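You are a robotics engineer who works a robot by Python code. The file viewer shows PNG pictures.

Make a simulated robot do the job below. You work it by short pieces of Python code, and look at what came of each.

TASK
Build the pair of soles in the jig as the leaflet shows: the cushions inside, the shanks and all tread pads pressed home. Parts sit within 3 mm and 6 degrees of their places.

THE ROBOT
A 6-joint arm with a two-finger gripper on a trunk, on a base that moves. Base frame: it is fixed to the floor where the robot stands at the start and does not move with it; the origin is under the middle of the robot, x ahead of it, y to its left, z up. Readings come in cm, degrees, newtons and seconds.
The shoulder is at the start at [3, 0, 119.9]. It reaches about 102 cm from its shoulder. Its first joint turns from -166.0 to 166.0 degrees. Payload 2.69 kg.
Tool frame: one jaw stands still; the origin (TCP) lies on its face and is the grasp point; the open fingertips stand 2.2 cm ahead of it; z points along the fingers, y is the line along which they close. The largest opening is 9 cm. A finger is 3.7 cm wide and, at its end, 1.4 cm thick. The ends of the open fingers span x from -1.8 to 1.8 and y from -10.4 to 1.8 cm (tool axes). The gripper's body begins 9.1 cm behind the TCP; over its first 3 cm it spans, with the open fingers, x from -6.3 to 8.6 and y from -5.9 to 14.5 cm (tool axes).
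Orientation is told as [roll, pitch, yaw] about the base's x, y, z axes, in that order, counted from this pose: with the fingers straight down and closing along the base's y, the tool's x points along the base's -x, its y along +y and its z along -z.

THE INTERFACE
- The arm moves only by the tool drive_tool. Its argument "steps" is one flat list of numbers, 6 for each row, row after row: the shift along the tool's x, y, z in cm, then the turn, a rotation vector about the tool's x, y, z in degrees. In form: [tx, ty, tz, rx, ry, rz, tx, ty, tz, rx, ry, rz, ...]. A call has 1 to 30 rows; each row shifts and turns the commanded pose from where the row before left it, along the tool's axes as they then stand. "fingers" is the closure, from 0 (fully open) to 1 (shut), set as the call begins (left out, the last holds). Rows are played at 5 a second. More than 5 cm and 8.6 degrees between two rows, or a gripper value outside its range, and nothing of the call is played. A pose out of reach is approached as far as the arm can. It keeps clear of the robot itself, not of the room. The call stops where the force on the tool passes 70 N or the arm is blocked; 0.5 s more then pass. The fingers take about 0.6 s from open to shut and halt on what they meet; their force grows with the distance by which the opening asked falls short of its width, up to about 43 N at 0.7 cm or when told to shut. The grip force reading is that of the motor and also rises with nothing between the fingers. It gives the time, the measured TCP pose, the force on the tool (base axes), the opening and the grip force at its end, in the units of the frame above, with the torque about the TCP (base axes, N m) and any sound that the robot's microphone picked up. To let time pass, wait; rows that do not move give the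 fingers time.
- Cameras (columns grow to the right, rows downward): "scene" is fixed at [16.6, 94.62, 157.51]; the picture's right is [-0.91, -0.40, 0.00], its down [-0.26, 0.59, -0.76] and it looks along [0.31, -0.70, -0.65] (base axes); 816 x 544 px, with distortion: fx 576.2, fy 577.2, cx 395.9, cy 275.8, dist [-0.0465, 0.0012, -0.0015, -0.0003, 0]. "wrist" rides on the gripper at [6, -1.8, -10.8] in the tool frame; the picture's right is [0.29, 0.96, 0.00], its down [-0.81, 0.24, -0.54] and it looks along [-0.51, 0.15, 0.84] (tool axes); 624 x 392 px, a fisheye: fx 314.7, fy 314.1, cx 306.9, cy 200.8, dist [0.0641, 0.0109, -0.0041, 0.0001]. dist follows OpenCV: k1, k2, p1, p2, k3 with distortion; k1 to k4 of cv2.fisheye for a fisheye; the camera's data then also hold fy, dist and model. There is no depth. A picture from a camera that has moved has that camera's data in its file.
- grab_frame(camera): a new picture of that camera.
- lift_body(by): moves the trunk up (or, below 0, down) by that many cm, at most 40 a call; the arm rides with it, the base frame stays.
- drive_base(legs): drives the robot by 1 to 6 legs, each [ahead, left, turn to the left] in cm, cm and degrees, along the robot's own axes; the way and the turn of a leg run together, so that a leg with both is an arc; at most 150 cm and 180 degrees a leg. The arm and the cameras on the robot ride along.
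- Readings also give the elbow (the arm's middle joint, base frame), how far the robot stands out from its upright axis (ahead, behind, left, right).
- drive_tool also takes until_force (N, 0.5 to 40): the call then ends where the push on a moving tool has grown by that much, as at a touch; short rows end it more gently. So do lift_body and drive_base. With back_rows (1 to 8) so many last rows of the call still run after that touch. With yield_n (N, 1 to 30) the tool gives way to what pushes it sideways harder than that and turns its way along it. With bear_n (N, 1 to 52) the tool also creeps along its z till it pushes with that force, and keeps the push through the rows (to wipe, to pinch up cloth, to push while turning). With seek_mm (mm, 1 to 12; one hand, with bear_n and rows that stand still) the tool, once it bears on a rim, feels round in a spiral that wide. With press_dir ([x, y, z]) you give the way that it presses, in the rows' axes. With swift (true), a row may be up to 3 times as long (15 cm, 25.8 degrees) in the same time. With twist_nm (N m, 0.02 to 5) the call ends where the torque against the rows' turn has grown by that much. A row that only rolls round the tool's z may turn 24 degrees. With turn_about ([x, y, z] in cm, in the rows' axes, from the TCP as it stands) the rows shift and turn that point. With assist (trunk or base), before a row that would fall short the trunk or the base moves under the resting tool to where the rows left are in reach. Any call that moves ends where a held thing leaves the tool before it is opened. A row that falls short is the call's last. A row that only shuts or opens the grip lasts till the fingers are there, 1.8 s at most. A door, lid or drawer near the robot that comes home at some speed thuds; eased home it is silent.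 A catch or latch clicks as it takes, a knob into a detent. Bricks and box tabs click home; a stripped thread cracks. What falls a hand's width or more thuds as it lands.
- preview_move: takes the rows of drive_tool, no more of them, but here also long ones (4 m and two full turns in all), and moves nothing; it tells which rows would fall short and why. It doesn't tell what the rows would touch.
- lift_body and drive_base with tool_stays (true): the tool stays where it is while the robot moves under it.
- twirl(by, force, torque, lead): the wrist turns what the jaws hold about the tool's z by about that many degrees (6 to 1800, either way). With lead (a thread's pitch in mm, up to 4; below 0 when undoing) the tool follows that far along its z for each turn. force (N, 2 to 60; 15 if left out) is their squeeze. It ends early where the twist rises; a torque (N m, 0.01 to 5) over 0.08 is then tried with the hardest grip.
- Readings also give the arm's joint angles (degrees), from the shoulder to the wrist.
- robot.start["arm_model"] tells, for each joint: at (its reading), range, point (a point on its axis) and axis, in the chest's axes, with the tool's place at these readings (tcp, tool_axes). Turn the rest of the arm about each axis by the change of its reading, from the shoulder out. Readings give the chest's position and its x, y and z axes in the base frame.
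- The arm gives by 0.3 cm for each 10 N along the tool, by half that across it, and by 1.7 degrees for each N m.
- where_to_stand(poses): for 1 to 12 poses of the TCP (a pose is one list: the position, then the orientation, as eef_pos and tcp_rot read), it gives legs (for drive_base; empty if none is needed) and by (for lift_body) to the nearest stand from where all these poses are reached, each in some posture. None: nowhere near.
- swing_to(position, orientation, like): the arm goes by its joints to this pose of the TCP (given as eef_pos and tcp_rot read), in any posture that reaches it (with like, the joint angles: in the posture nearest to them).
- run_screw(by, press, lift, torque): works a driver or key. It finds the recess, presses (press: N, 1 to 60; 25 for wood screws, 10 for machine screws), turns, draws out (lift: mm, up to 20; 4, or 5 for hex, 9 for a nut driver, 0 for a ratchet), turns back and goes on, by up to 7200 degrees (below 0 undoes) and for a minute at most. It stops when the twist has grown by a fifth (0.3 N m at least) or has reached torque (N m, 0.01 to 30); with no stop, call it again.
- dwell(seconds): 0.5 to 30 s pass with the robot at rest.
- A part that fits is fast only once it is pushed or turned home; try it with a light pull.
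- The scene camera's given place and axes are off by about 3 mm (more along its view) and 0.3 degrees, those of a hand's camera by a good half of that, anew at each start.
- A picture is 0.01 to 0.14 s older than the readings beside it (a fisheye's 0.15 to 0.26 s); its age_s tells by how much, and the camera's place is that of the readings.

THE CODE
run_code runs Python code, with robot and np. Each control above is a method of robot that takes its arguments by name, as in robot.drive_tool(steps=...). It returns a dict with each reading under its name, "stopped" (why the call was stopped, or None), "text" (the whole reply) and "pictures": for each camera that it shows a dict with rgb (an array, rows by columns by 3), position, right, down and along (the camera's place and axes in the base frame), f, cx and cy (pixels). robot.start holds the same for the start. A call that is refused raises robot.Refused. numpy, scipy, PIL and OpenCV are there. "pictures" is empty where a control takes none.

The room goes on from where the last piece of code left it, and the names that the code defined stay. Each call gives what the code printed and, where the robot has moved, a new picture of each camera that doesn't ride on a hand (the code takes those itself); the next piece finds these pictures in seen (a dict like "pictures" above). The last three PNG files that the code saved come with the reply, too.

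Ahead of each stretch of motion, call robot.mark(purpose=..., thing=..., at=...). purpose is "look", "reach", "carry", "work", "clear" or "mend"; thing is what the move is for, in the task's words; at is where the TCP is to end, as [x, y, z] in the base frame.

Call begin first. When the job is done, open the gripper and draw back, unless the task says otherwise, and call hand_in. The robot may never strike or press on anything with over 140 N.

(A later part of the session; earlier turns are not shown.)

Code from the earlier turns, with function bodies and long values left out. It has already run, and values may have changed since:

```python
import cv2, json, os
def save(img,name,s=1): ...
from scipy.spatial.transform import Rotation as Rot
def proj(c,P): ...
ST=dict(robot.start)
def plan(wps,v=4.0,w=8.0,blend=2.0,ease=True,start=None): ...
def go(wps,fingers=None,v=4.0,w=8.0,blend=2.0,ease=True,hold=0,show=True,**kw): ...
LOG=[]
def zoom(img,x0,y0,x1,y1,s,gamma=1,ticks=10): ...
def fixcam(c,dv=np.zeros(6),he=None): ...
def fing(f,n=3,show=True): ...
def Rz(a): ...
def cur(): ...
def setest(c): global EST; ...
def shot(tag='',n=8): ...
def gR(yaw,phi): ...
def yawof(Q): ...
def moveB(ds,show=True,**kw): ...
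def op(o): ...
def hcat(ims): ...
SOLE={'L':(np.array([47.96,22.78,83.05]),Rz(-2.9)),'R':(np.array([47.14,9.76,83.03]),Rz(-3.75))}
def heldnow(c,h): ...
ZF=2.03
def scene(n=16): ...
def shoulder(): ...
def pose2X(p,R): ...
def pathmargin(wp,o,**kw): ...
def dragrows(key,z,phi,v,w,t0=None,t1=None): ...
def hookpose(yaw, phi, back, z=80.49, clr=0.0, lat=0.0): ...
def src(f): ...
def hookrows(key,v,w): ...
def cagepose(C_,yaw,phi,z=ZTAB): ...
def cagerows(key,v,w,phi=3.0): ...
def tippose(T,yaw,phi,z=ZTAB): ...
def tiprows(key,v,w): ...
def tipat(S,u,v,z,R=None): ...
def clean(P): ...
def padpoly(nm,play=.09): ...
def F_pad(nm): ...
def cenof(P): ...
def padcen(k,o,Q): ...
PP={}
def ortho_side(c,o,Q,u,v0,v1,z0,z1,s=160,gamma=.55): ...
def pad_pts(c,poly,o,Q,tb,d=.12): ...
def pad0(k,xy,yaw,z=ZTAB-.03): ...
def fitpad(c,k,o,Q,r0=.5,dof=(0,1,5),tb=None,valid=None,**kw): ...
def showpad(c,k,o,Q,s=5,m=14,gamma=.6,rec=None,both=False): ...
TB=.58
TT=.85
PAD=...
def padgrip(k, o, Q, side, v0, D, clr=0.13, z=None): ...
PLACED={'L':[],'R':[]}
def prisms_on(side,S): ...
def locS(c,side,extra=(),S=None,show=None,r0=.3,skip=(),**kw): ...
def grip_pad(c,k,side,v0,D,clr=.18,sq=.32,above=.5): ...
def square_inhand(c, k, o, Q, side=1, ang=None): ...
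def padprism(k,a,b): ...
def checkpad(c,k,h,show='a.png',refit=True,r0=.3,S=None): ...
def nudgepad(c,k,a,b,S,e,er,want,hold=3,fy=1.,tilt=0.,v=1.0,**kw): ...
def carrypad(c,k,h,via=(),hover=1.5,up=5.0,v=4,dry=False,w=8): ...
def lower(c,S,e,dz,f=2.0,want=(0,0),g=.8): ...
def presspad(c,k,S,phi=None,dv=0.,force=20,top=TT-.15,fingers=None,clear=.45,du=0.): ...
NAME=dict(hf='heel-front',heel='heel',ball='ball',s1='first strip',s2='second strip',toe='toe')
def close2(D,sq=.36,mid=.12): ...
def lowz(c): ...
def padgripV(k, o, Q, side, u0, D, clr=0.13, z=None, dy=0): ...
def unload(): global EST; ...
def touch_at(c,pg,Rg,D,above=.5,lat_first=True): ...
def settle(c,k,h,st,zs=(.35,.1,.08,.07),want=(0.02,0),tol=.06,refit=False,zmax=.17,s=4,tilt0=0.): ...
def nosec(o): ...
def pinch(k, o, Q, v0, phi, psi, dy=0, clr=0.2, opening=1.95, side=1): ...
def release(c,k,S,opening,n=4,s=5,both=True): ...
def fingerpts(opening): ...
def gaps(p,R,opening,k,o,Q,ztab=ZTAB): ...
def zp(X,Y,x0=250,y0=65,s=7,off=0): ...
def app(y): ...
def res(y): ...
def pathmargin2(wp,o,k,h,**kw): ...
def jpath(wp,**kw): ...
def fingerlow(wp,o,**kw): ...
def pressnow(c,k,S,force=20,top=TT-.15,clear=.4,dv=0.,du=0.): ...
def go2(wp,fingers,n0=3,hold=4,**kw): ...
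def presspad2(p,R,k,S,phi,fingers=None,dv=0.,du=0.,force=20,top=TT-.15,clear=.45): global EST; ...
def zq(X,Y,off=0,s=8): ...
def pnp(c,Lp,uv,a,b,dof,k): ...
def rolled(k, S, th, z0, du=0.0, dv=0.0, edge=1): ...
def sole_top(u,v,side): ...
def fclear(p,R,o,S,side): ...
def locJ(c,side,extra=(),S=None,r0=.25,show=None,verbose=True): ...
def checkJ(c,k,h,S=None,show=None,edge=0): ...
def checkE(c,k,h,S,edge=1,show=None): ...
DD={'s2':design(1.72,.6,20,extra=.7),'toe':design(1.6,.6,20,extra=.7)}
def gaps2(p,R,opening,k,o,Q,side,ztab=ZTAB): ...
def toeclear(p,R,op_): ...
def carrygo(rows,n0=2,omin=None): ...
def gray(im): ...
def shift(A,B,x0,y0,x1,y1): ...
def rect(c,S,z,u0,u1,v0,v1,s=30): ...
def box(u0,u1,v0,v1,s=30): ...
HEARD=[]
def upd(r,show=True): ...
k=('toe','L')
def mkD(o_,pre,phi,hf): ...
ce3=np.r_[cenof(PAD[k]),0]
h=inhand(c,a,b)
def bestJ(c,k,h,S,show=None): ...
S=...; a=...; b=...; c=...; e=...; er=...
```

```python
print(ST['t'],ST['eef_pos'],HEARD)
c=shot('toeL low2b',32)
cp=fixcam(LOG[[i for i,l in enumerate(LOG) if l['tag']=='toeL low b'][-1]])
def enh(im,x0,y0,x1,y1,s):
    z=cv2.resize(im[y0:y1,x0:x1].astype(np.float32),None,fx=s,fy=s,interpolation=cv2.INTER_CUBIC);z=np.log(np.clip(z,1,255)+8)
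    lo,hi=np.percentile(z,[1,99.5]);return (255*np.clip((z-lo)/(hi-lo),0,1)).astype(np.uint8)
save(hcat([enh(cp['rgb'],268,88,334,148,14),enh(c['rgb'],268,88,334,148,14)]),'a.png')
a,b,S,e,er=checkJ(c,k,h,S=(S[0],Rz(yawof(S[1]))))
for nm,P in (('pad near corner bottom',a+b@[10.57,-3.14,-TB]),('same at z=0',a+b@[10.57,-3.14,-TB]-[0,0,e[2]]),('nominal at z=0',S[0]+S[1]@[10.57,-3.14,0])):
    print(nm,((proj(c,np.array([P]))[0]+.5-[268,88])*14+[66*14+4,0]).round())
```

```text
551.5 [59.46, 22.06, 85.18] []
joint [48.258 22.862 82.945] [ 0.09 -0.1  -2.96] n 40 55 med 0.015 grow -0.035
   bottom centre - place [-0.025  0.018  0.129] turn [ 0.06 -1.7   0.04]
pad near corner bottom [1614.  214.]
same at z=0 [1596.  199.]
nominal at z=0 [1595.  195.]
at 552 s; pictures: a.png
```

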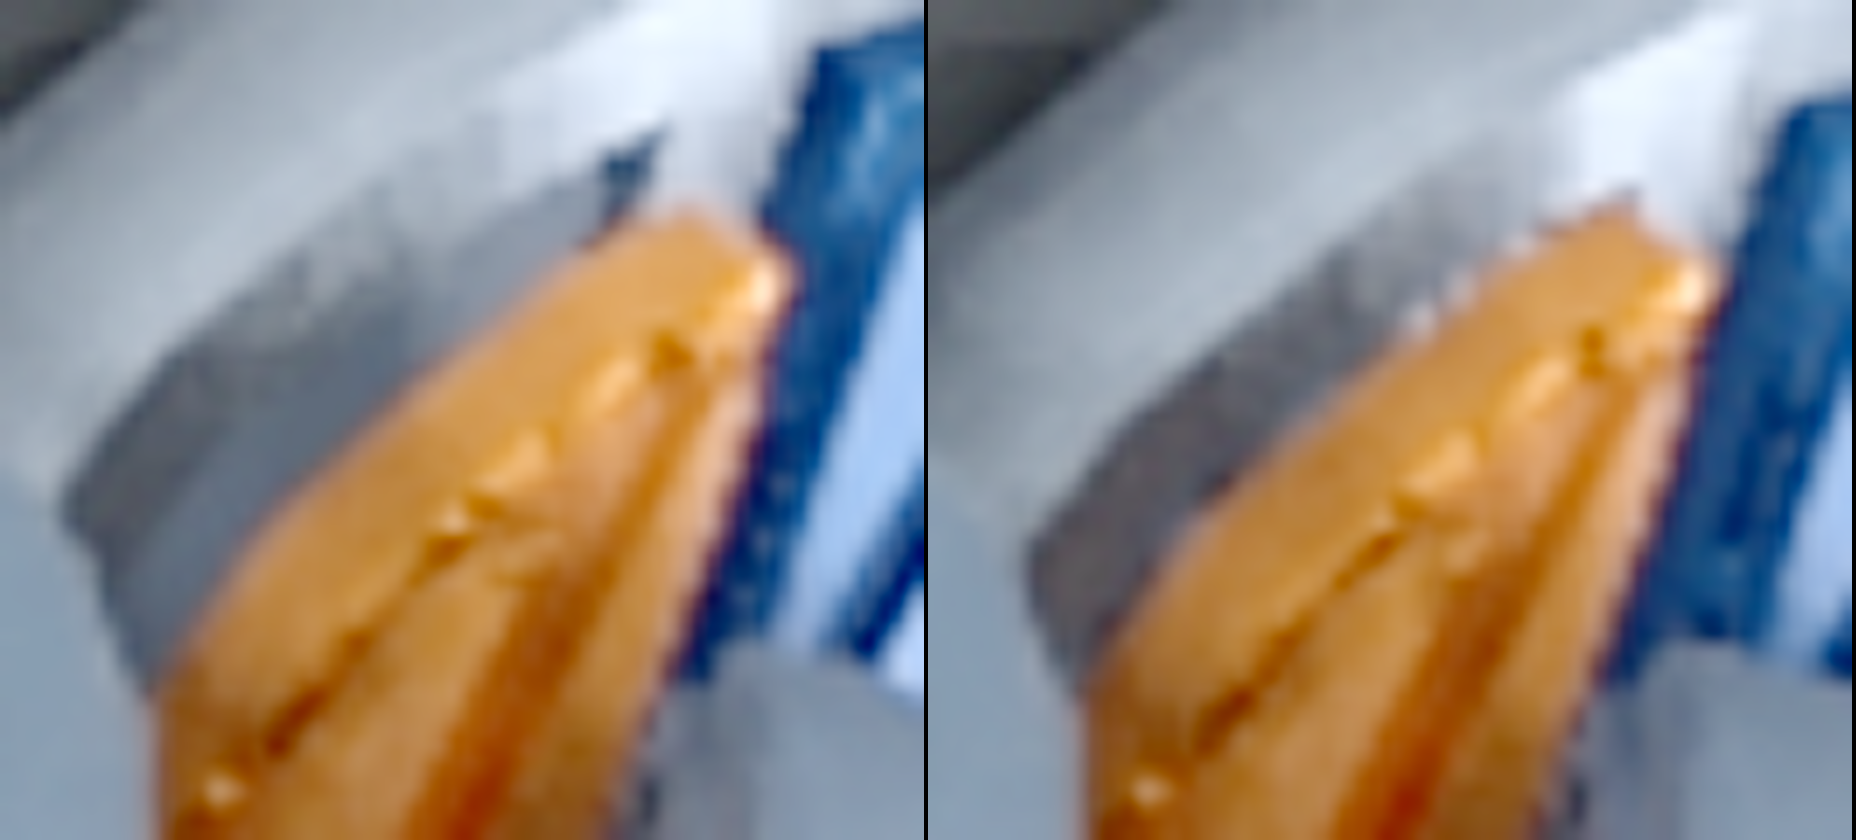

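```python
robot.mark(purpose='carry',thing='L toe tread pad',at=[59.5,22.1,85.2])
setest(c);p,R=cur();E=a+b@[10.57,0,-TB];dR=S[1]@Rot.from_euler('y',3,degrees=True).as_matrix()@S[1].T
p2=E+S[1]@[-.035,.02,0.0]+dR@(p-E);R2=dR@R
rows=np.vstack([plan([(p2,R2)],v=.15,w=1.6,ease=False),np.zeros((3,6))])
r=upd(robot.drive_tool(steps=[float(x) for x in rows.ravel()]))
c=shot('toeL low3',32);a,b,S,e,er=bestJ(c,k,h,S)
save(hcat([enh(c['rgb'],268,88,334,148,14),showpad(c,k,a,b,m=12,rec=S,s=6,gamma=.5)]),'a.png')
```

```text
t 552.6 pos [59.35, 22.12, 85.05] rot [27.3, 0.0, 86.7] F [-0.2, 0.7, 0.2] M [-0.02, -0.01, -0.01] open 1.35 grip 15.1 | stop: 
    ['mean force: [0.4, 0.15, -0.27]']
   candidates [(0.02, [48.05, 22.9, 82.89]), (0.018, [48.06, 22.9, 82.9]), (0.018, [48.02, 22.91, 82.88]), (0.018, [48.02, 22.91, 82.88]), (0.018, [48.02, 22.91, 82.88])]
joint [48.017 22.909 82.876] [ 0.02 -0.03 -3.08] n 35 55 med 0.014 grow -0.026
   bottom centre - place [-0.017  0.024  0.111] turn [0.01 1.28 0.15]
at 553 s; pictures: scene, a.png
```

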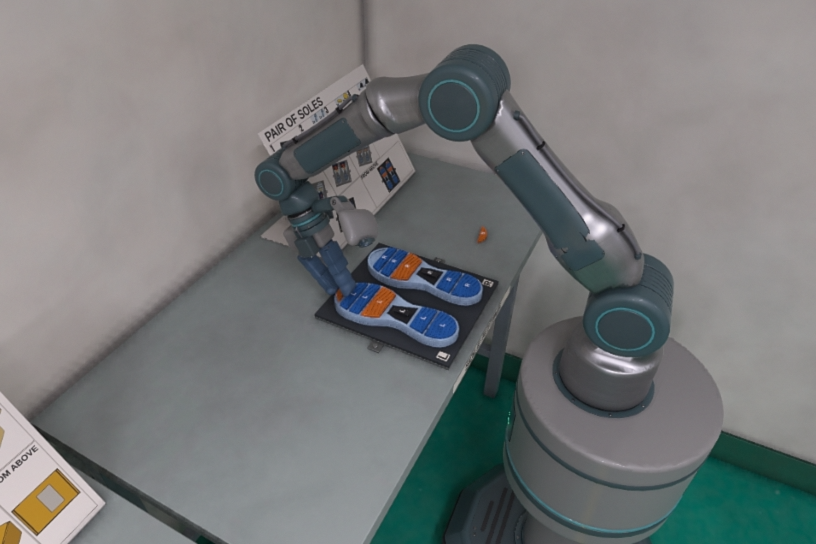

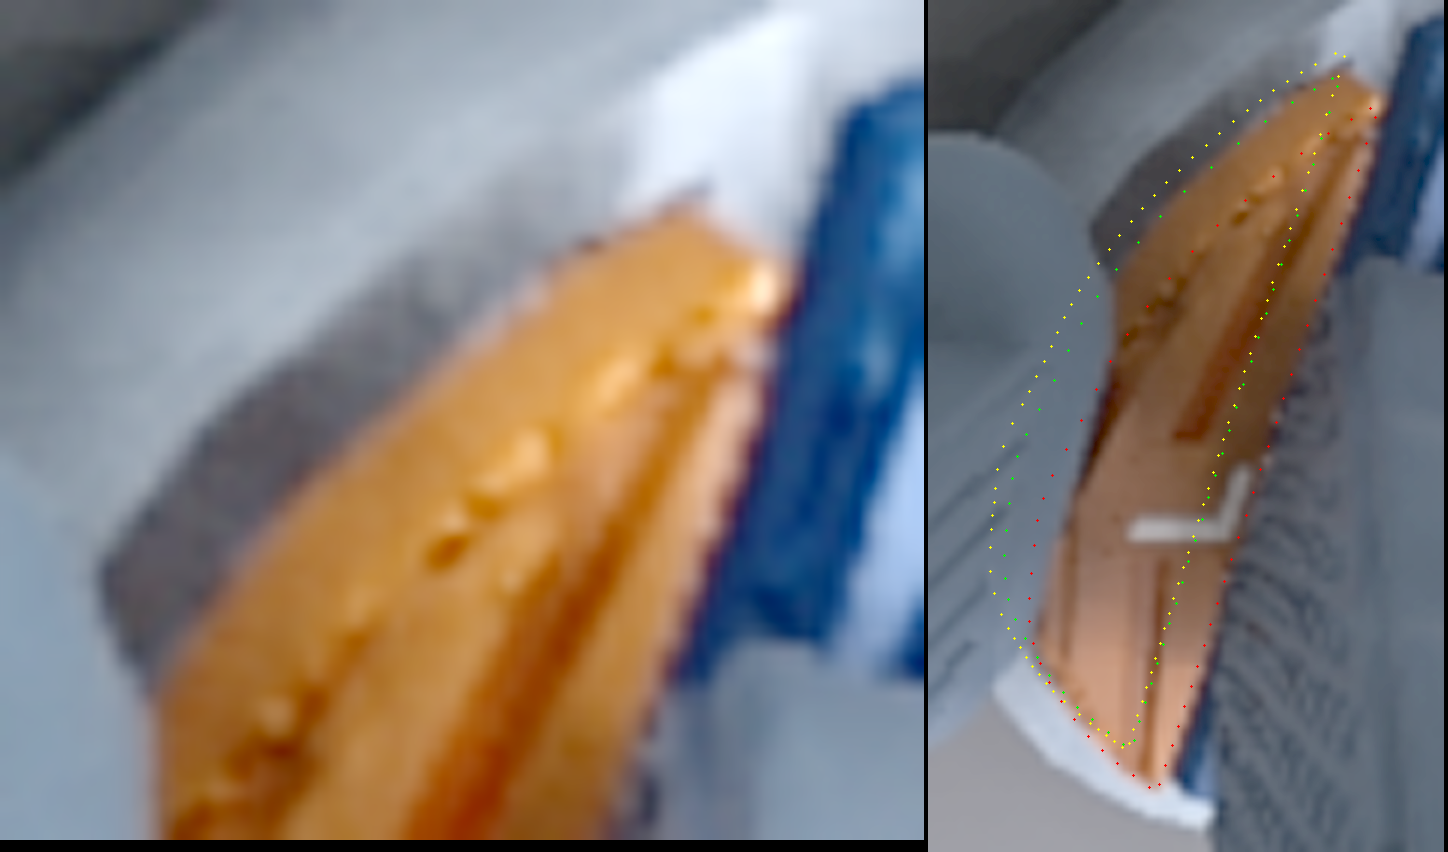

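```python
setest(c);d=S[1]@[-.035,.02,0]
r=moveB([(d[0],d[1],-.02),(0,0,0),(0,0,0),(0,0,0)])
c=shot('toeL low4',24);a,b,S,e,er=checkJ(c,k,h,S=(S[0],Rz(yawof(S[1]))));im1=enh(c['rgb'],268,88,334,148,14)
if -.09<e[0]<.01 and -.02<e[1]<.09 and abs(r['mean force'][2])<2:
    robot.mark(purpose='clear',thing='L toe tread pad',at=[59.3,22.1,85.05])
    r=fing(op(1.72),4)
    c=shot('toeL released',24);S=locJ(c,'L',padprism(k,S[0]+[0,0,TB-.1],S[1]),S=(S[0],Rz(yawof(S[1]))),r0=.2)
    o,Q=S[0]+S[1][:,2]*(TB-.15),S[1]
    o3,Q3=fitpad(c,k,o,Q,r0=.2,grow=True);print((S[1].T@(o3+Q3@ce3-o-Q@ce3)).round(2),yawof(Q.T@Q3))
    save(showpad(c,k,o,Q,both=True,m=18,rec=S,s=7,gamma=.5),'b.png')
save(hcat([im1,enh(c['rgb'],268,88,334,148,14)]),'a.png')
```

```text
t 553.5 pos [59.33, 22.14, 85.04] rot [27.2, 0.1, 86.6] F [2.5, 0.1, 0.4] M [0.02, -0.04, -0.09] open 1.35 grip 15.3 | stop: 
    ['mean force: [3.14, 0.3, -0.06]']
joint [48.042 22.882 82.909] [-0.01  0.04 -3.06] n 38 55 med 0.013 grow -0.029
   bottom centre - place [-0.028  0.034  0.116] turn [-0.01  1.08  0.11]
t 554.5 pos [59.31, 22.15, 85.05] rot [27.1, 0.1, 86.6] F [4.2, -1.0, -0.3] M [0.01, -0.08, -0.04] open 1.68 grip 0.1 | stop: 
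    ['mean force: [3.45, -0.12, -0.45]']
joint [48.05  22.909 82.889] [ 0.01 -0.08 -3.04] n 39 55 med 0.014 grow -0.033
fit [59.134 22.406 83.334] [ 0.014 -0.078 -2.993] n 44 / 112 med 0.013 grow 0.028
[-0.15  0.13 -0.  ] 0.05060599064647304
at 555 s; pictures: scene, b.png, a.png
```

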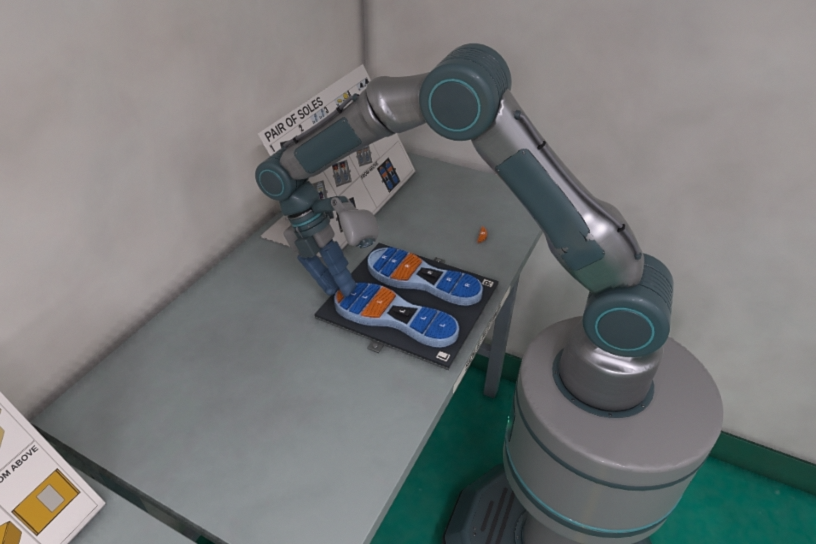

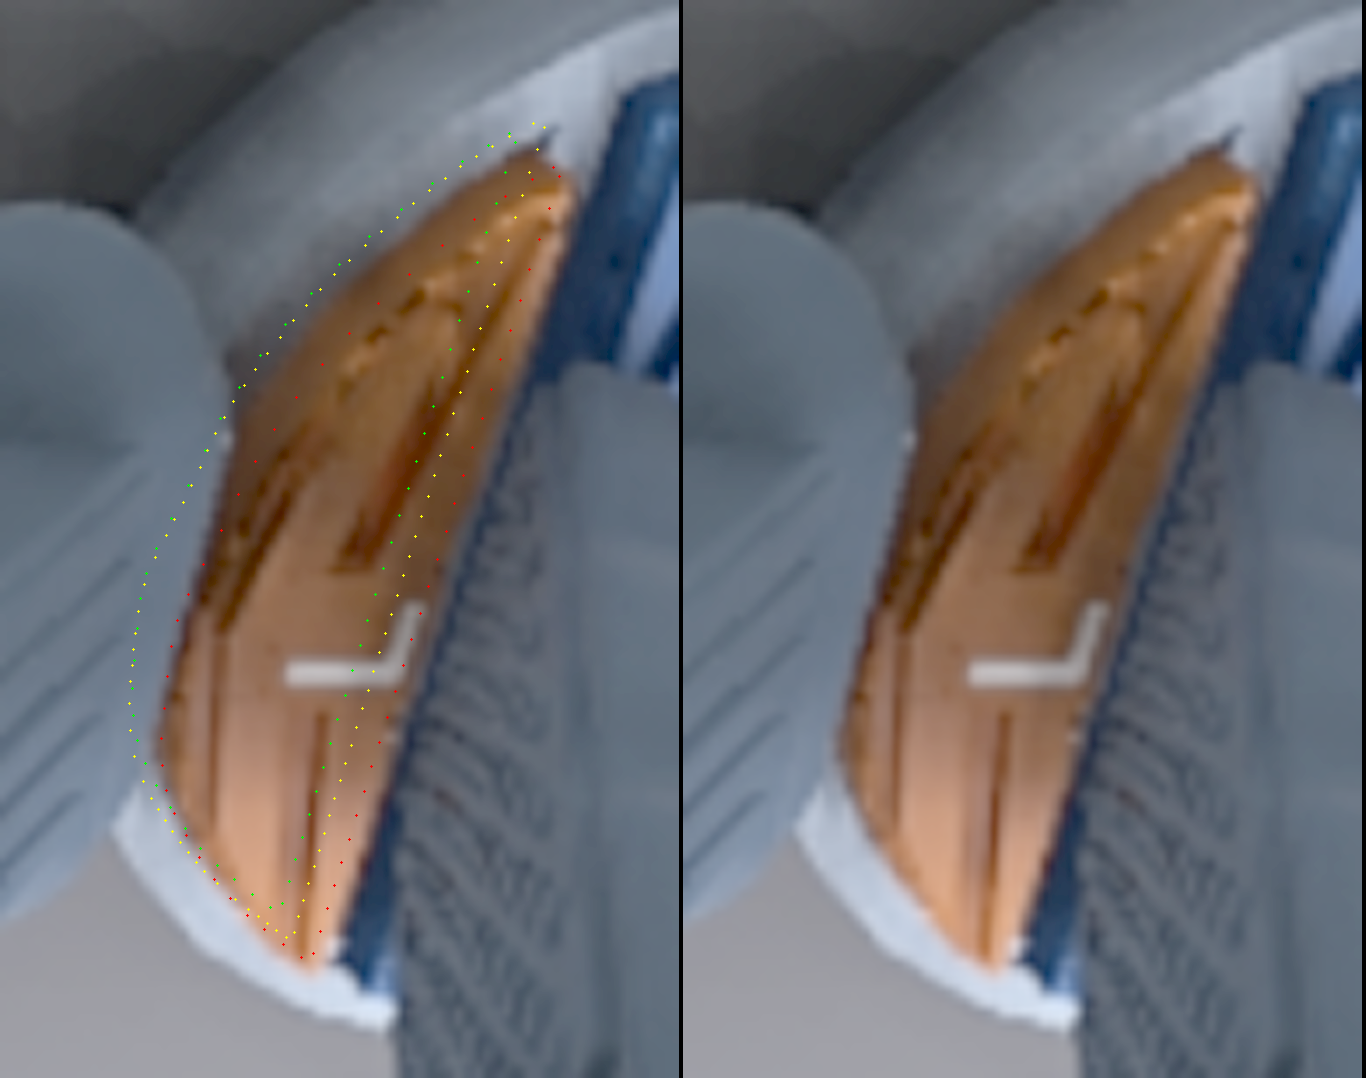

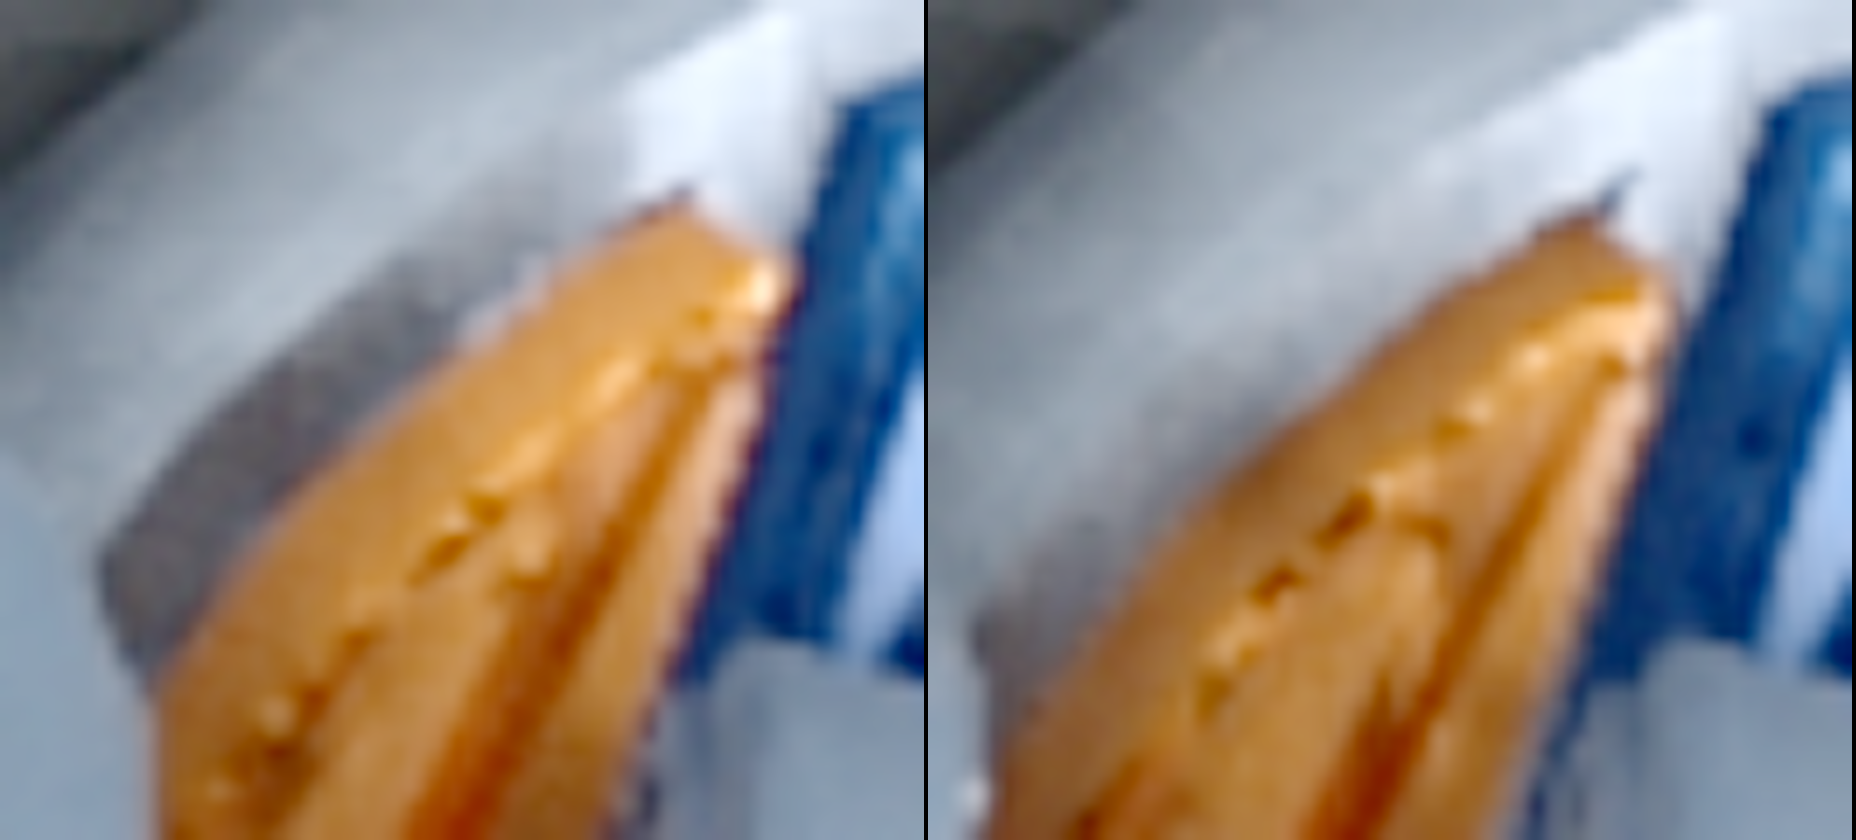

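```python
setest(c);p,R=cur();ce=cenof(PAD[k]);Rp=gR(86.8,7)
Sz=(S[0]+[0.07,0,.11],S[1])
tgt=Sz[0]+Sz[1]@[ce[0]-.1,ce[1],TT-.15+.85]-Rp@[0,.05,ZF]
robot.mark(purpose='reach',thing='L toe tread pad',at=[float(x) for x in tgt.round(1)])
moveB([(.07,0,.03),(0.01,0,.45),(0,0,.6)])
EST=(p+[.03,0,1.08],R,ST)
wp=[(tgt,Rp)];print(fingerlow(wp,1.68,v=.8,w=6,blend=.15))
r=go(wp,v=.8,w=6,blend=.15,hold=3)
c=shot('toeL above',24)
best=None
for d in ([0,0,0],[.15,0,0],[-.15,0,0]):
    S_=locJ(c,'L',padprism(k,Sz[0]+[0,0,TB-.1],Sz[1]),S=(np.array([48.15,22.9,83.0])+d,Rz(-3.0)),r0=.25)
    if best is None: best=S_
S=best;o,Q=S[0]+S[1][:,2]*(TB-.15),S[1]
o3,Q3=fitpad(c,k,o,Q,r0=.25,grow=True);print((S[1].T@(o3+Q3@ce3-o-Q@ce3)).round(2),yawof(Q.T@Q3))
save(showpad(c,k,o,Q,both=True,m=20,rec=S,s=8,gamma=.5),'a.png')
```

```text
t 555.5 pos [59.34, 22.17, 86.21] rot [27.2, 0.1, 86.6] F [0.5, 0.2, 0.1] M [0.01, 0.03, 0.0] open 1.68 grip 0.1 | stop: 
[[1.31 1.35 1.42 1.5  1.53]
 [0.87 1.16 1.5  1.82 1.93]]
t 557.1 pos [59.71, 22.27, 86.7] rot [7.3, -0.2, 87.0] F [-0.3, -1.1, 0.9] M [-0.04, -0.01, 0.04] open 1.68 grip 0.1 | stop: 
    ['mean force: [-0.22, -0.04, -0.07]']
joint [48.008 22.961 83.04 ] [-0.01  0.12 -2.74] n 47 105 med 0.017 grow -0.021
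joint [48.017 22.96  83.043] [-0.09  0.05 -2.75] n 50 109 med 0.016 grow -0.021
joint [48.008 22.961 83.04 ] [-0.01  0.12 -2.74] n 47 105 med 0.017 grow -0.021
fit [59.177 22.429 83.446] [-0.015  0.12  -3.1  ] n 63 / 112 med 0.008 grow -0.016
[-0.07  0.05 -0.  ] -0.35834898496504597
at 557 s; pictures: scene, a.png
```

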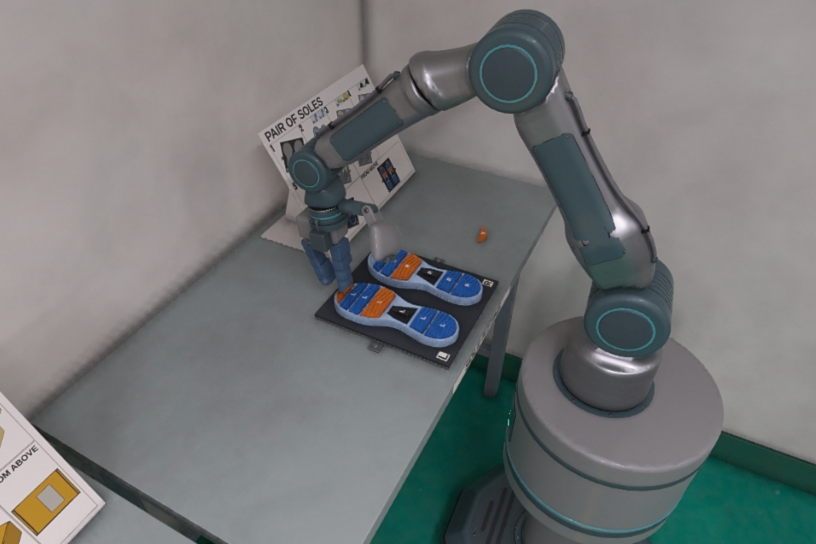

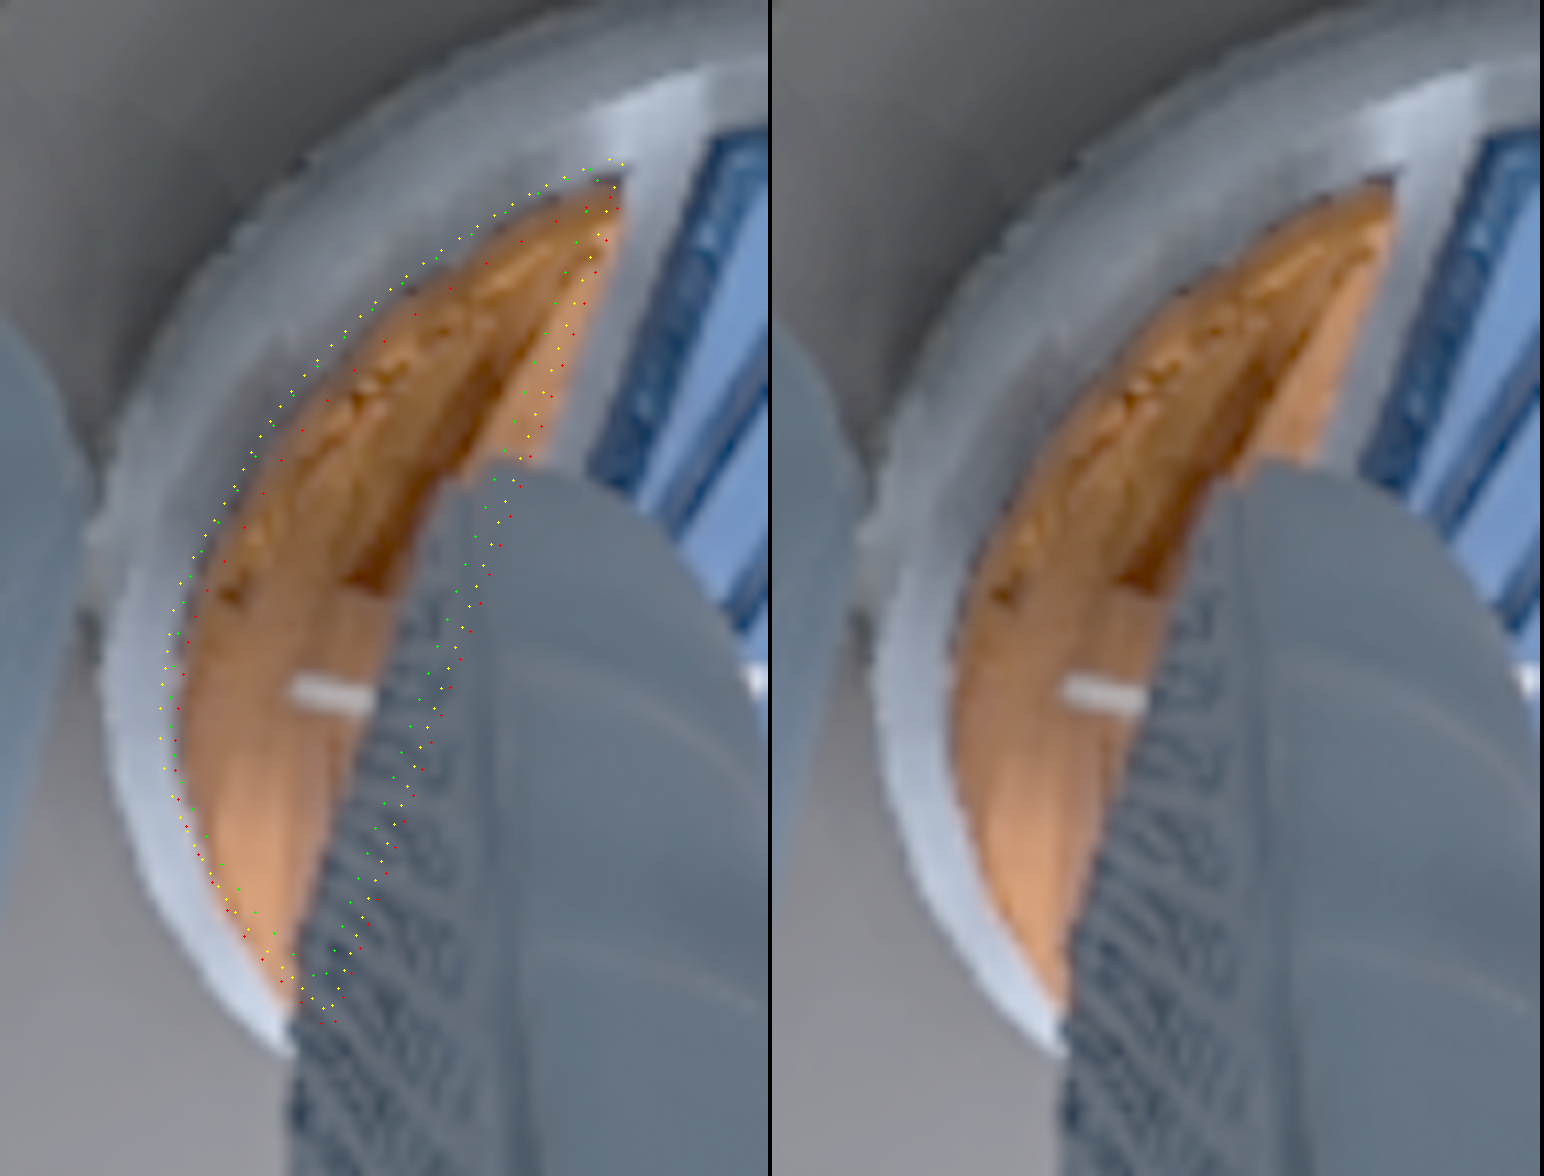

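```python
c,sn=pressnow(c,k,S,du=-.1,clear=.35)
if sn: PLACED['L'].append('toe');SOLE['L']=(np.array([48.02,22.95,83.03]),Rz(-2.85))
print(HEARD)
save(zoom(c['rgb'],230,60,470,260,7,.5,0),'a.png')
```

```text
t 557.7 pos [59.35, 22.29, 85.97] rot [7.4, -0.2, 87.0] F [-0.4, -0.9, 0.6] M [0.0, 0.0, 0.03] open 1.68 grip 0.1 | stop: 
t 559.2 pos [59.45, 22.28, 85.51] rot [7.4, -0.1, 87.0] F [-2.2, -1.7, 20.1] M [-0.04, 0.13, 0.06] open 1.68 grip 0.1 | stop: 
    ['mean force: [-2.67, -1.12, 15.35]', 'heard: snap']
   tip in sole frame [11.18 -0.17  0.48] SNAP
[(559.2, ['heard: snap'])]
at 559 s; pictures: scene, a.png
```

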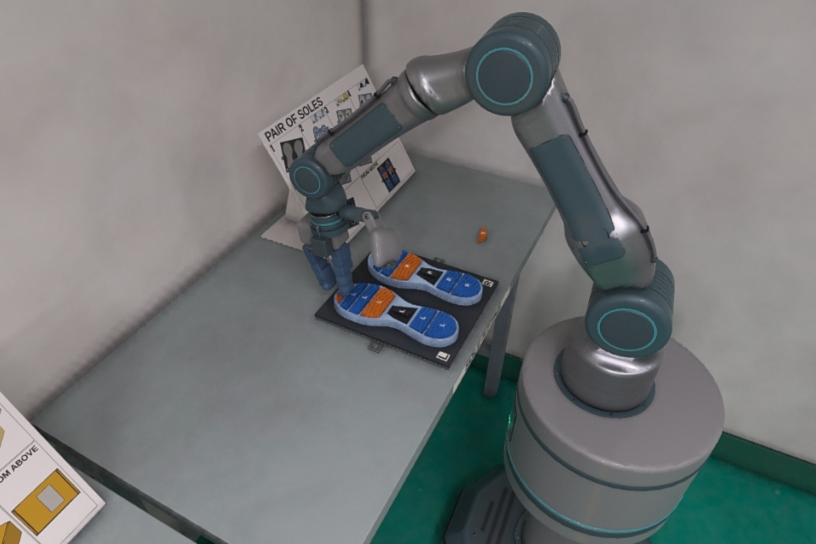

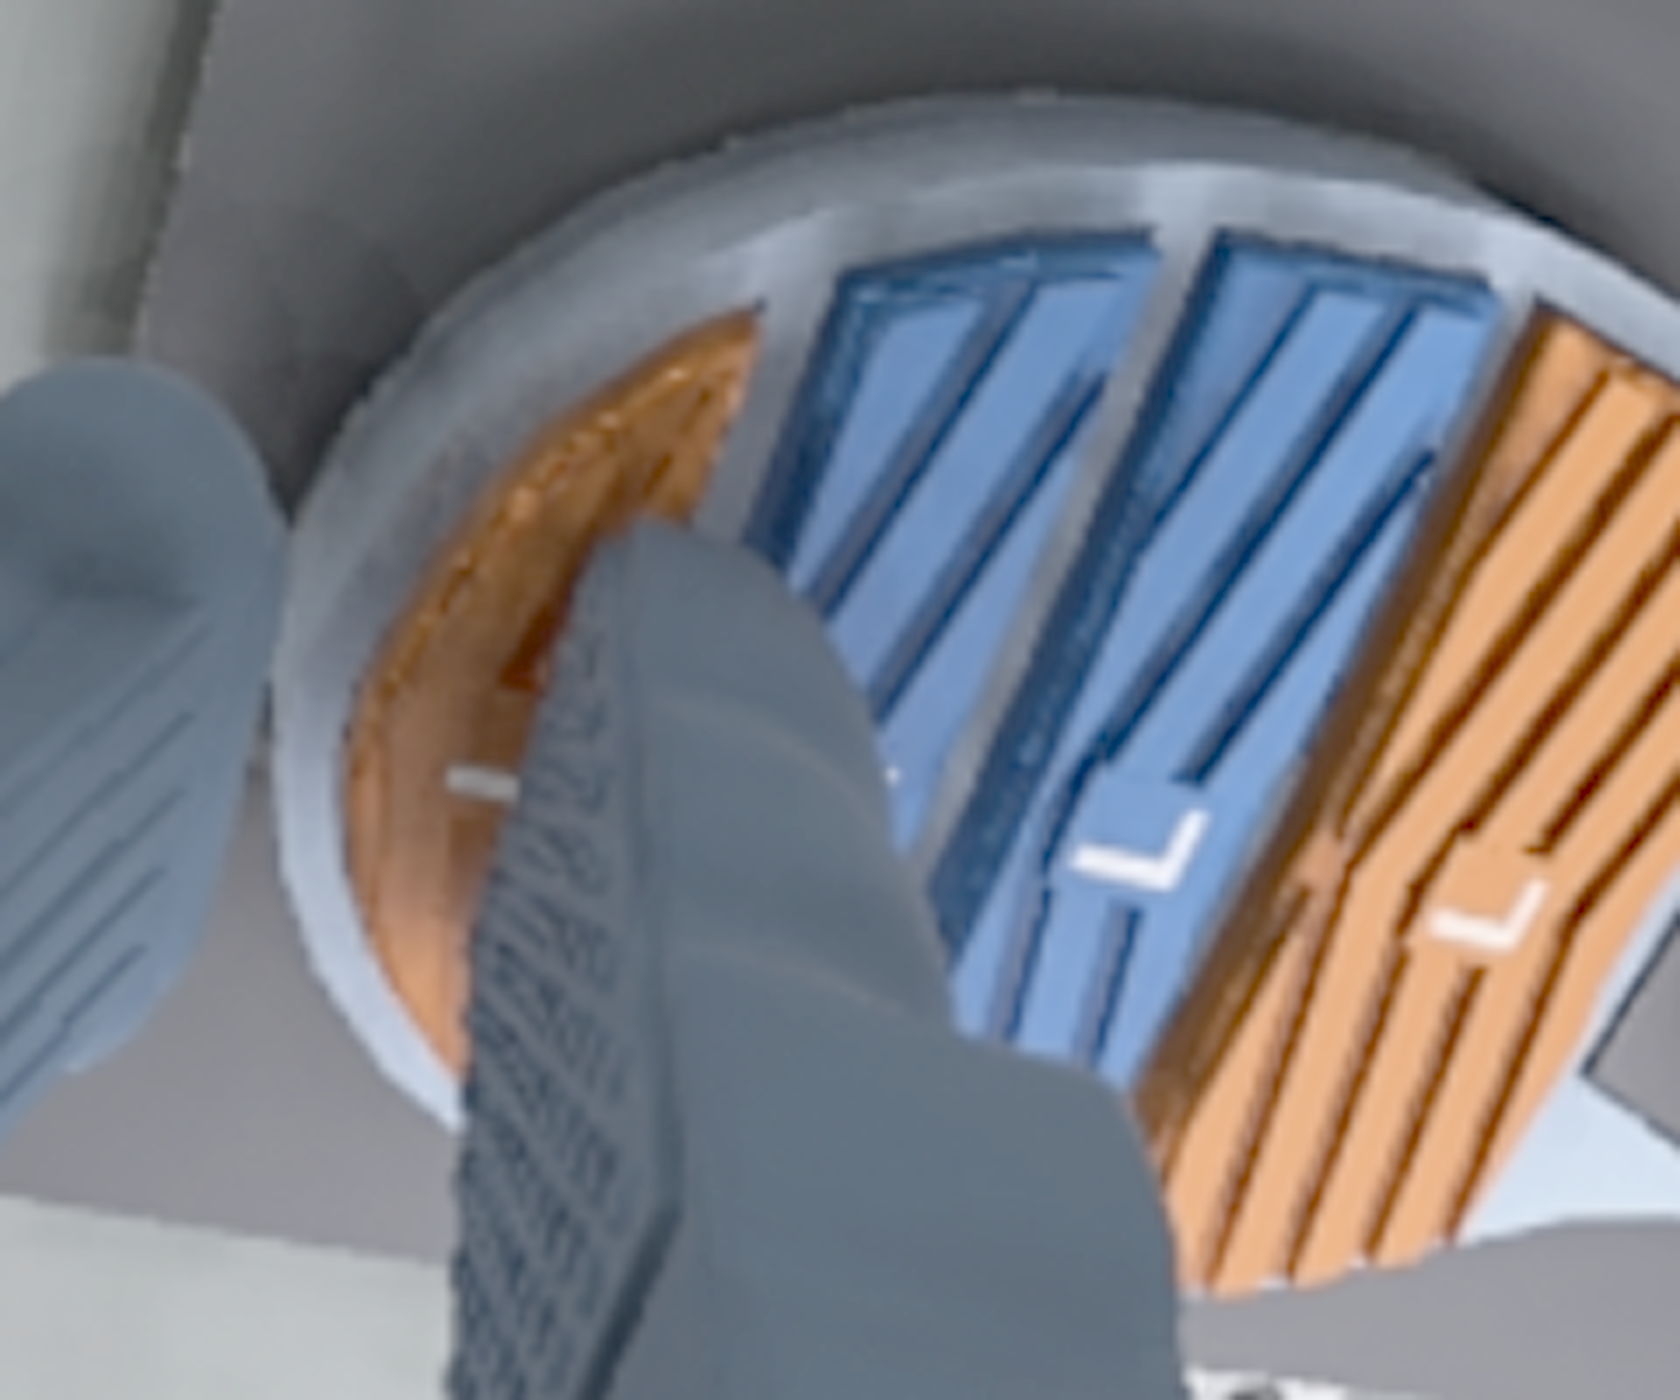

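```python
def repress(c,k1,S,phi=7,purpose='work',force=20):
    global EST
    p=c['p'];EST=(p-[0,0,.03*max(ST['wrist_force'][2],0)],c['R'],ST);X=pose2X(p,c['R'])
    Rp=gR(X[3],phi);ce=cenof(PAD[k1]);tgt=S[0]+S[1]@[ce[0],ce[1],.52+.4]-Rp@[0,.05,ZF]
    robot.mark(purpose=purpose,thing='%s %s tread pad'%(k1[1],NAME[k1[0]]),at=[float(x) for x in (tgt-[0,0,.45]).round(1)])
    go([(p+[0,0,.55],c['R']),(tgt+[0,0,.12],Rp),(tgt,Rp)],v=1.0,w=5,blend=.2)
    r=upd(robot.drive_tool(steps=[0.]*(6*7),bear_n=force,press_dir=[float(x) for x in Rp.T@[0,0,-1]]))
    c=shot('%s%s repressed'%k1);print('tip',(S[1].T@(c['p']+c['R']@[0,0,ZF]-S[0])).round(2),'SNAP' if 'snap' in r['text'] else 'silent');return c
c=repress(c,('s2','L'),S)
print(HEARD)
```

```text
t 560.5 pos [57.42, 22.43, 85.84] rot [6.7, 0.0, 87.0] F [-0.9, -0.3, -1.5] M [-0.01, 0.03, 0.01] open 1.68 grip 0.2 | stop: 
t 562.1 pos [57.46, 22.29, 85.54] rot [6.9, -0.1, 87.0] F [-3.5, 1.3, 19.0] M [0.07, 0.1, -0.01] open 1.68 grip 0.1 | stop: 
    ['mean force: [-2.69, 0.7, 16.9]']
tip [ 9.15 -0.17  0.48] silent
[(559.2, ['heard: snap'])]
at 562 s; pictures: scene
```

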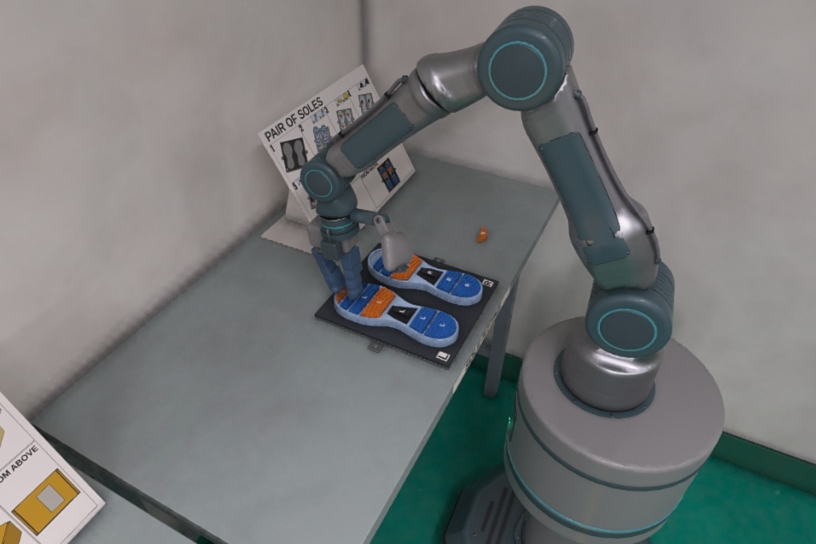

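```python
k=('toe','R');ce3=np.r_[cenof(PAD[k]),0];SH=shoulder()
sc=scene(12);o,Q=fitpad(sc,k,*PP[k],r0=.5,grow=True)
D=DD['toeR']=mkD(1.45,2.2,21,.53);print(D,'tip',D['H']-ZF*np.cos(np.radians(21)))
va=PAD[k][PAD[k][:,0].argmax(),1];print('apex v',va)
pg,Rg,yw=padgrip(k,o,Q,1,0.05,D,clr=.15);print(pose2X(pg,Rg))
p,R=unload()
wp=[(p+[0,0,3.5],R),([49,6,90.5],gR(91,13)),(pg+[1,2.5,5.5],gR(yw,20)),(pg+[0,0,2.2],Rg)]
print(pathmargin(wp,2.2,v=4,blend=1.5));print(jpath(wp+[(pg,Rg)],v=4,blend=1.5)[::3])
t_=robot.preview_move(steps=[float(x) for x in plan(wp+[(pg,Rg)],v=4,blend=1.5).ravel()])['text'];print(t_)
if 'every row' in t_:
    robot.mark(purpose='reach',thing='R toe tread pad',at=[float(x) for x in pg.round(1)])
    r=go2(wp,op(2.25),n0=2,v=4,blend=1.5)
    c=shot('toeR hover',16);o,Q=fitpad(c,k,o,Q,r0=.6,grow=True);o,Q=fitpad(c,k,o,Q,r0=.25,grow=True)
    save(showpad(c,k,o,Q,both=True,s=6,m=25),'a.png')
```

```text
fit [ 40.978 -10.839  80.7  ] [   0.      0.   -170.69] n 107 / 112 med 0.024 grow 0.009
{'phi': 21, 'o': 1.45, 'pre': 2.2, 'H': np.float64(1.9619800394682296), 'Hpre': np.float64(2.38089721380192), 'hf': 0.53} tip 0.06681177367891022
apex v -0.14021702767745195
[ 40.356 -10.942  82.531  99.31   21.      0.   ]
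[9. 9. 9. 9. 9. 9. 9. 9. 9. 9. 9. 9. 9.]
[[  57.4   22.3   86.2   -1.3   25.9  107.3    0.7   53.8  -86.3    0. ]
 [  53.2   14.2   89.5    8.1   20.6  110.3   -1.4   59.1  -96.4    0. ]
 [  47.9    3.8   90.1   20.7   19.1  112.    -6.3   62.1 -109.6    0. ]
 [  42.4   -6.4   88.4   32.6   22.4  111.2  -14.1   61.8 -122.6    0. ]
 [  40.4  -10.9   82.5   37.5   29.6  111.   -18.5   55.6 -124.3    0. ]]
every row is in reach
t 566.6 pos [40.36, -11.02, 84.41] rot [21.1, -0.2, 99.4] F [1.1, 0.0, 0.3] M [0.03, 0.0, 0.01] open 2.28 grip 0.1 | stop: 
    ['mean force: [0.02, -0.42, -0.01]']
fit [ 40.942 -10.46   80.7  ] [   0.      0.   -173.12] n 69 / 112 med 0.013 grow -0.019
fit [ 40.942 -10.467  80.7  ] [   0.       0.    -173.033] n 69 / 112 med 0.012 grow -0.021
at 567 s; pictures: scene, a.png
```

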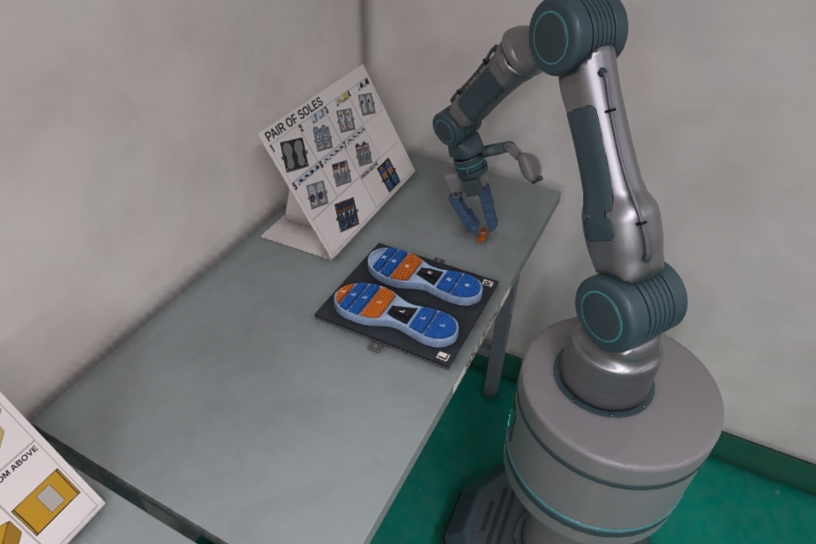

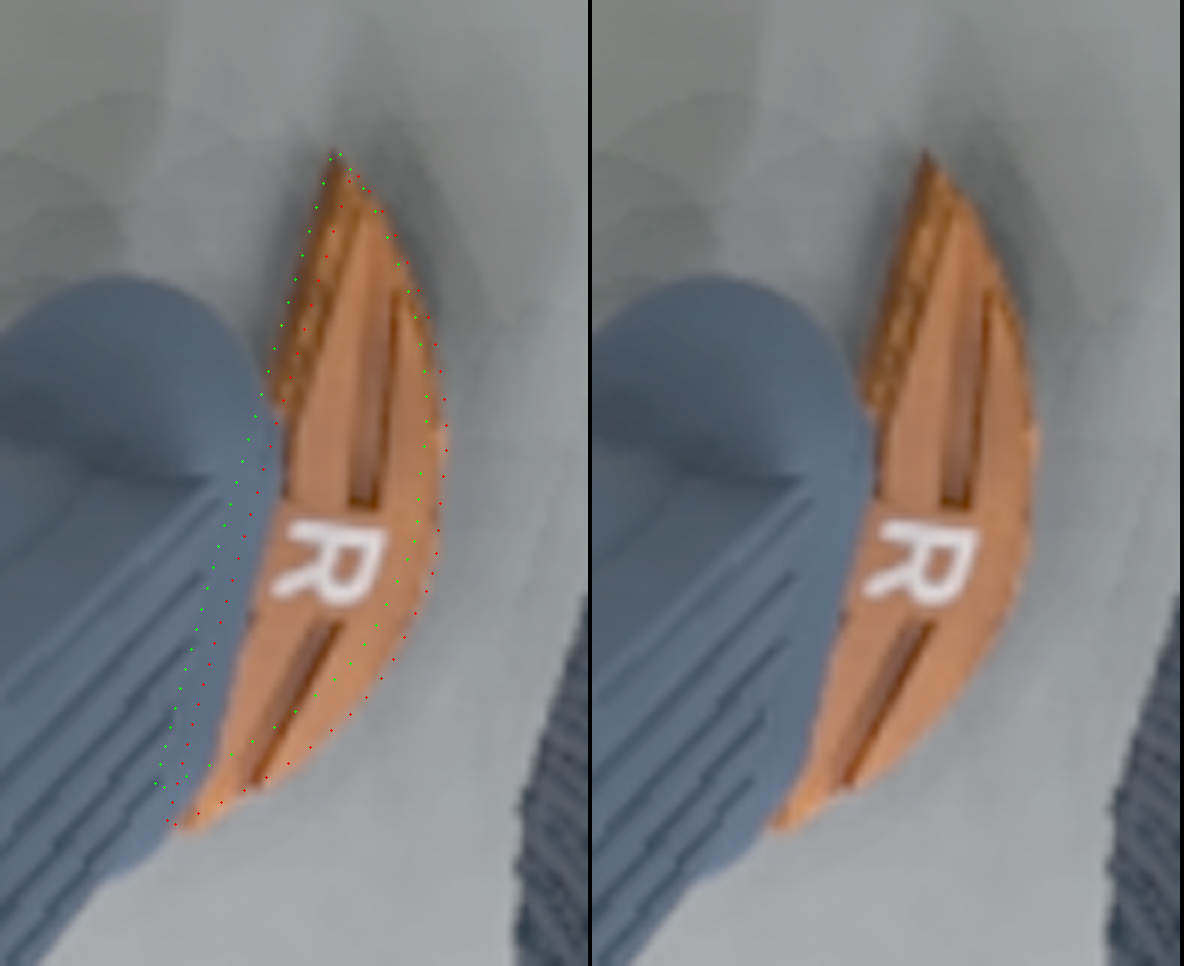

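```python
D=DD['toeR']=mkD(1.45,ST['opening'],21,.53)
pg,Rg,yw=padgrip(k,o,Q,1,0.0,D,clr=.15);print(gaps2(pg,Rg,ST['opening'],k,o,Q,1),gaps2(pg-[0,0,D['Hpre']-D['H']],Rg,1.45,k,o,Q,1))
zt=touch_at(c,pg,Rg,D)
c=shot('toeR down',24);o,Q=fitpad(c,k,o,Q,r0=.3,grow=True);g=gaps2(c['p'],c['R'],ST['opening'],k,o,Q,1);print(g,pose2X(c['p'],c['R']))
save(showpad(c,k,o,Q,both=True,s=6,m=30),'a.png')
```

```text
[ 0.34 -1.56  0.53  0.5  -0.   -0.06] [ 0.16 -0.97  0.07 -0.17  0.1  -0.03]
t 569.1 pos [40.42, -10.48, 82.71] rot [20.9, -0.2, 97.0] F [0.1, 0.5, 1.9] M [0.02, -0.02, 0.02] open 2.28 grip 0.1 | stop: stopped in row 9: the force on the tool changed by as much as was aske
   touch at 80.28
fit [ 40.883 -10.522  80.7  ] [   0.       0.    -172.577] n 101 / 112 med 0.009 grow -0.019
[ 0.22 -1.61  0.56  0.63  1.06 -0.02] [ 40.358 -10.498  82.615  96.981  20.84    0.215]
at 569 s; pictures: scene, a.png
```

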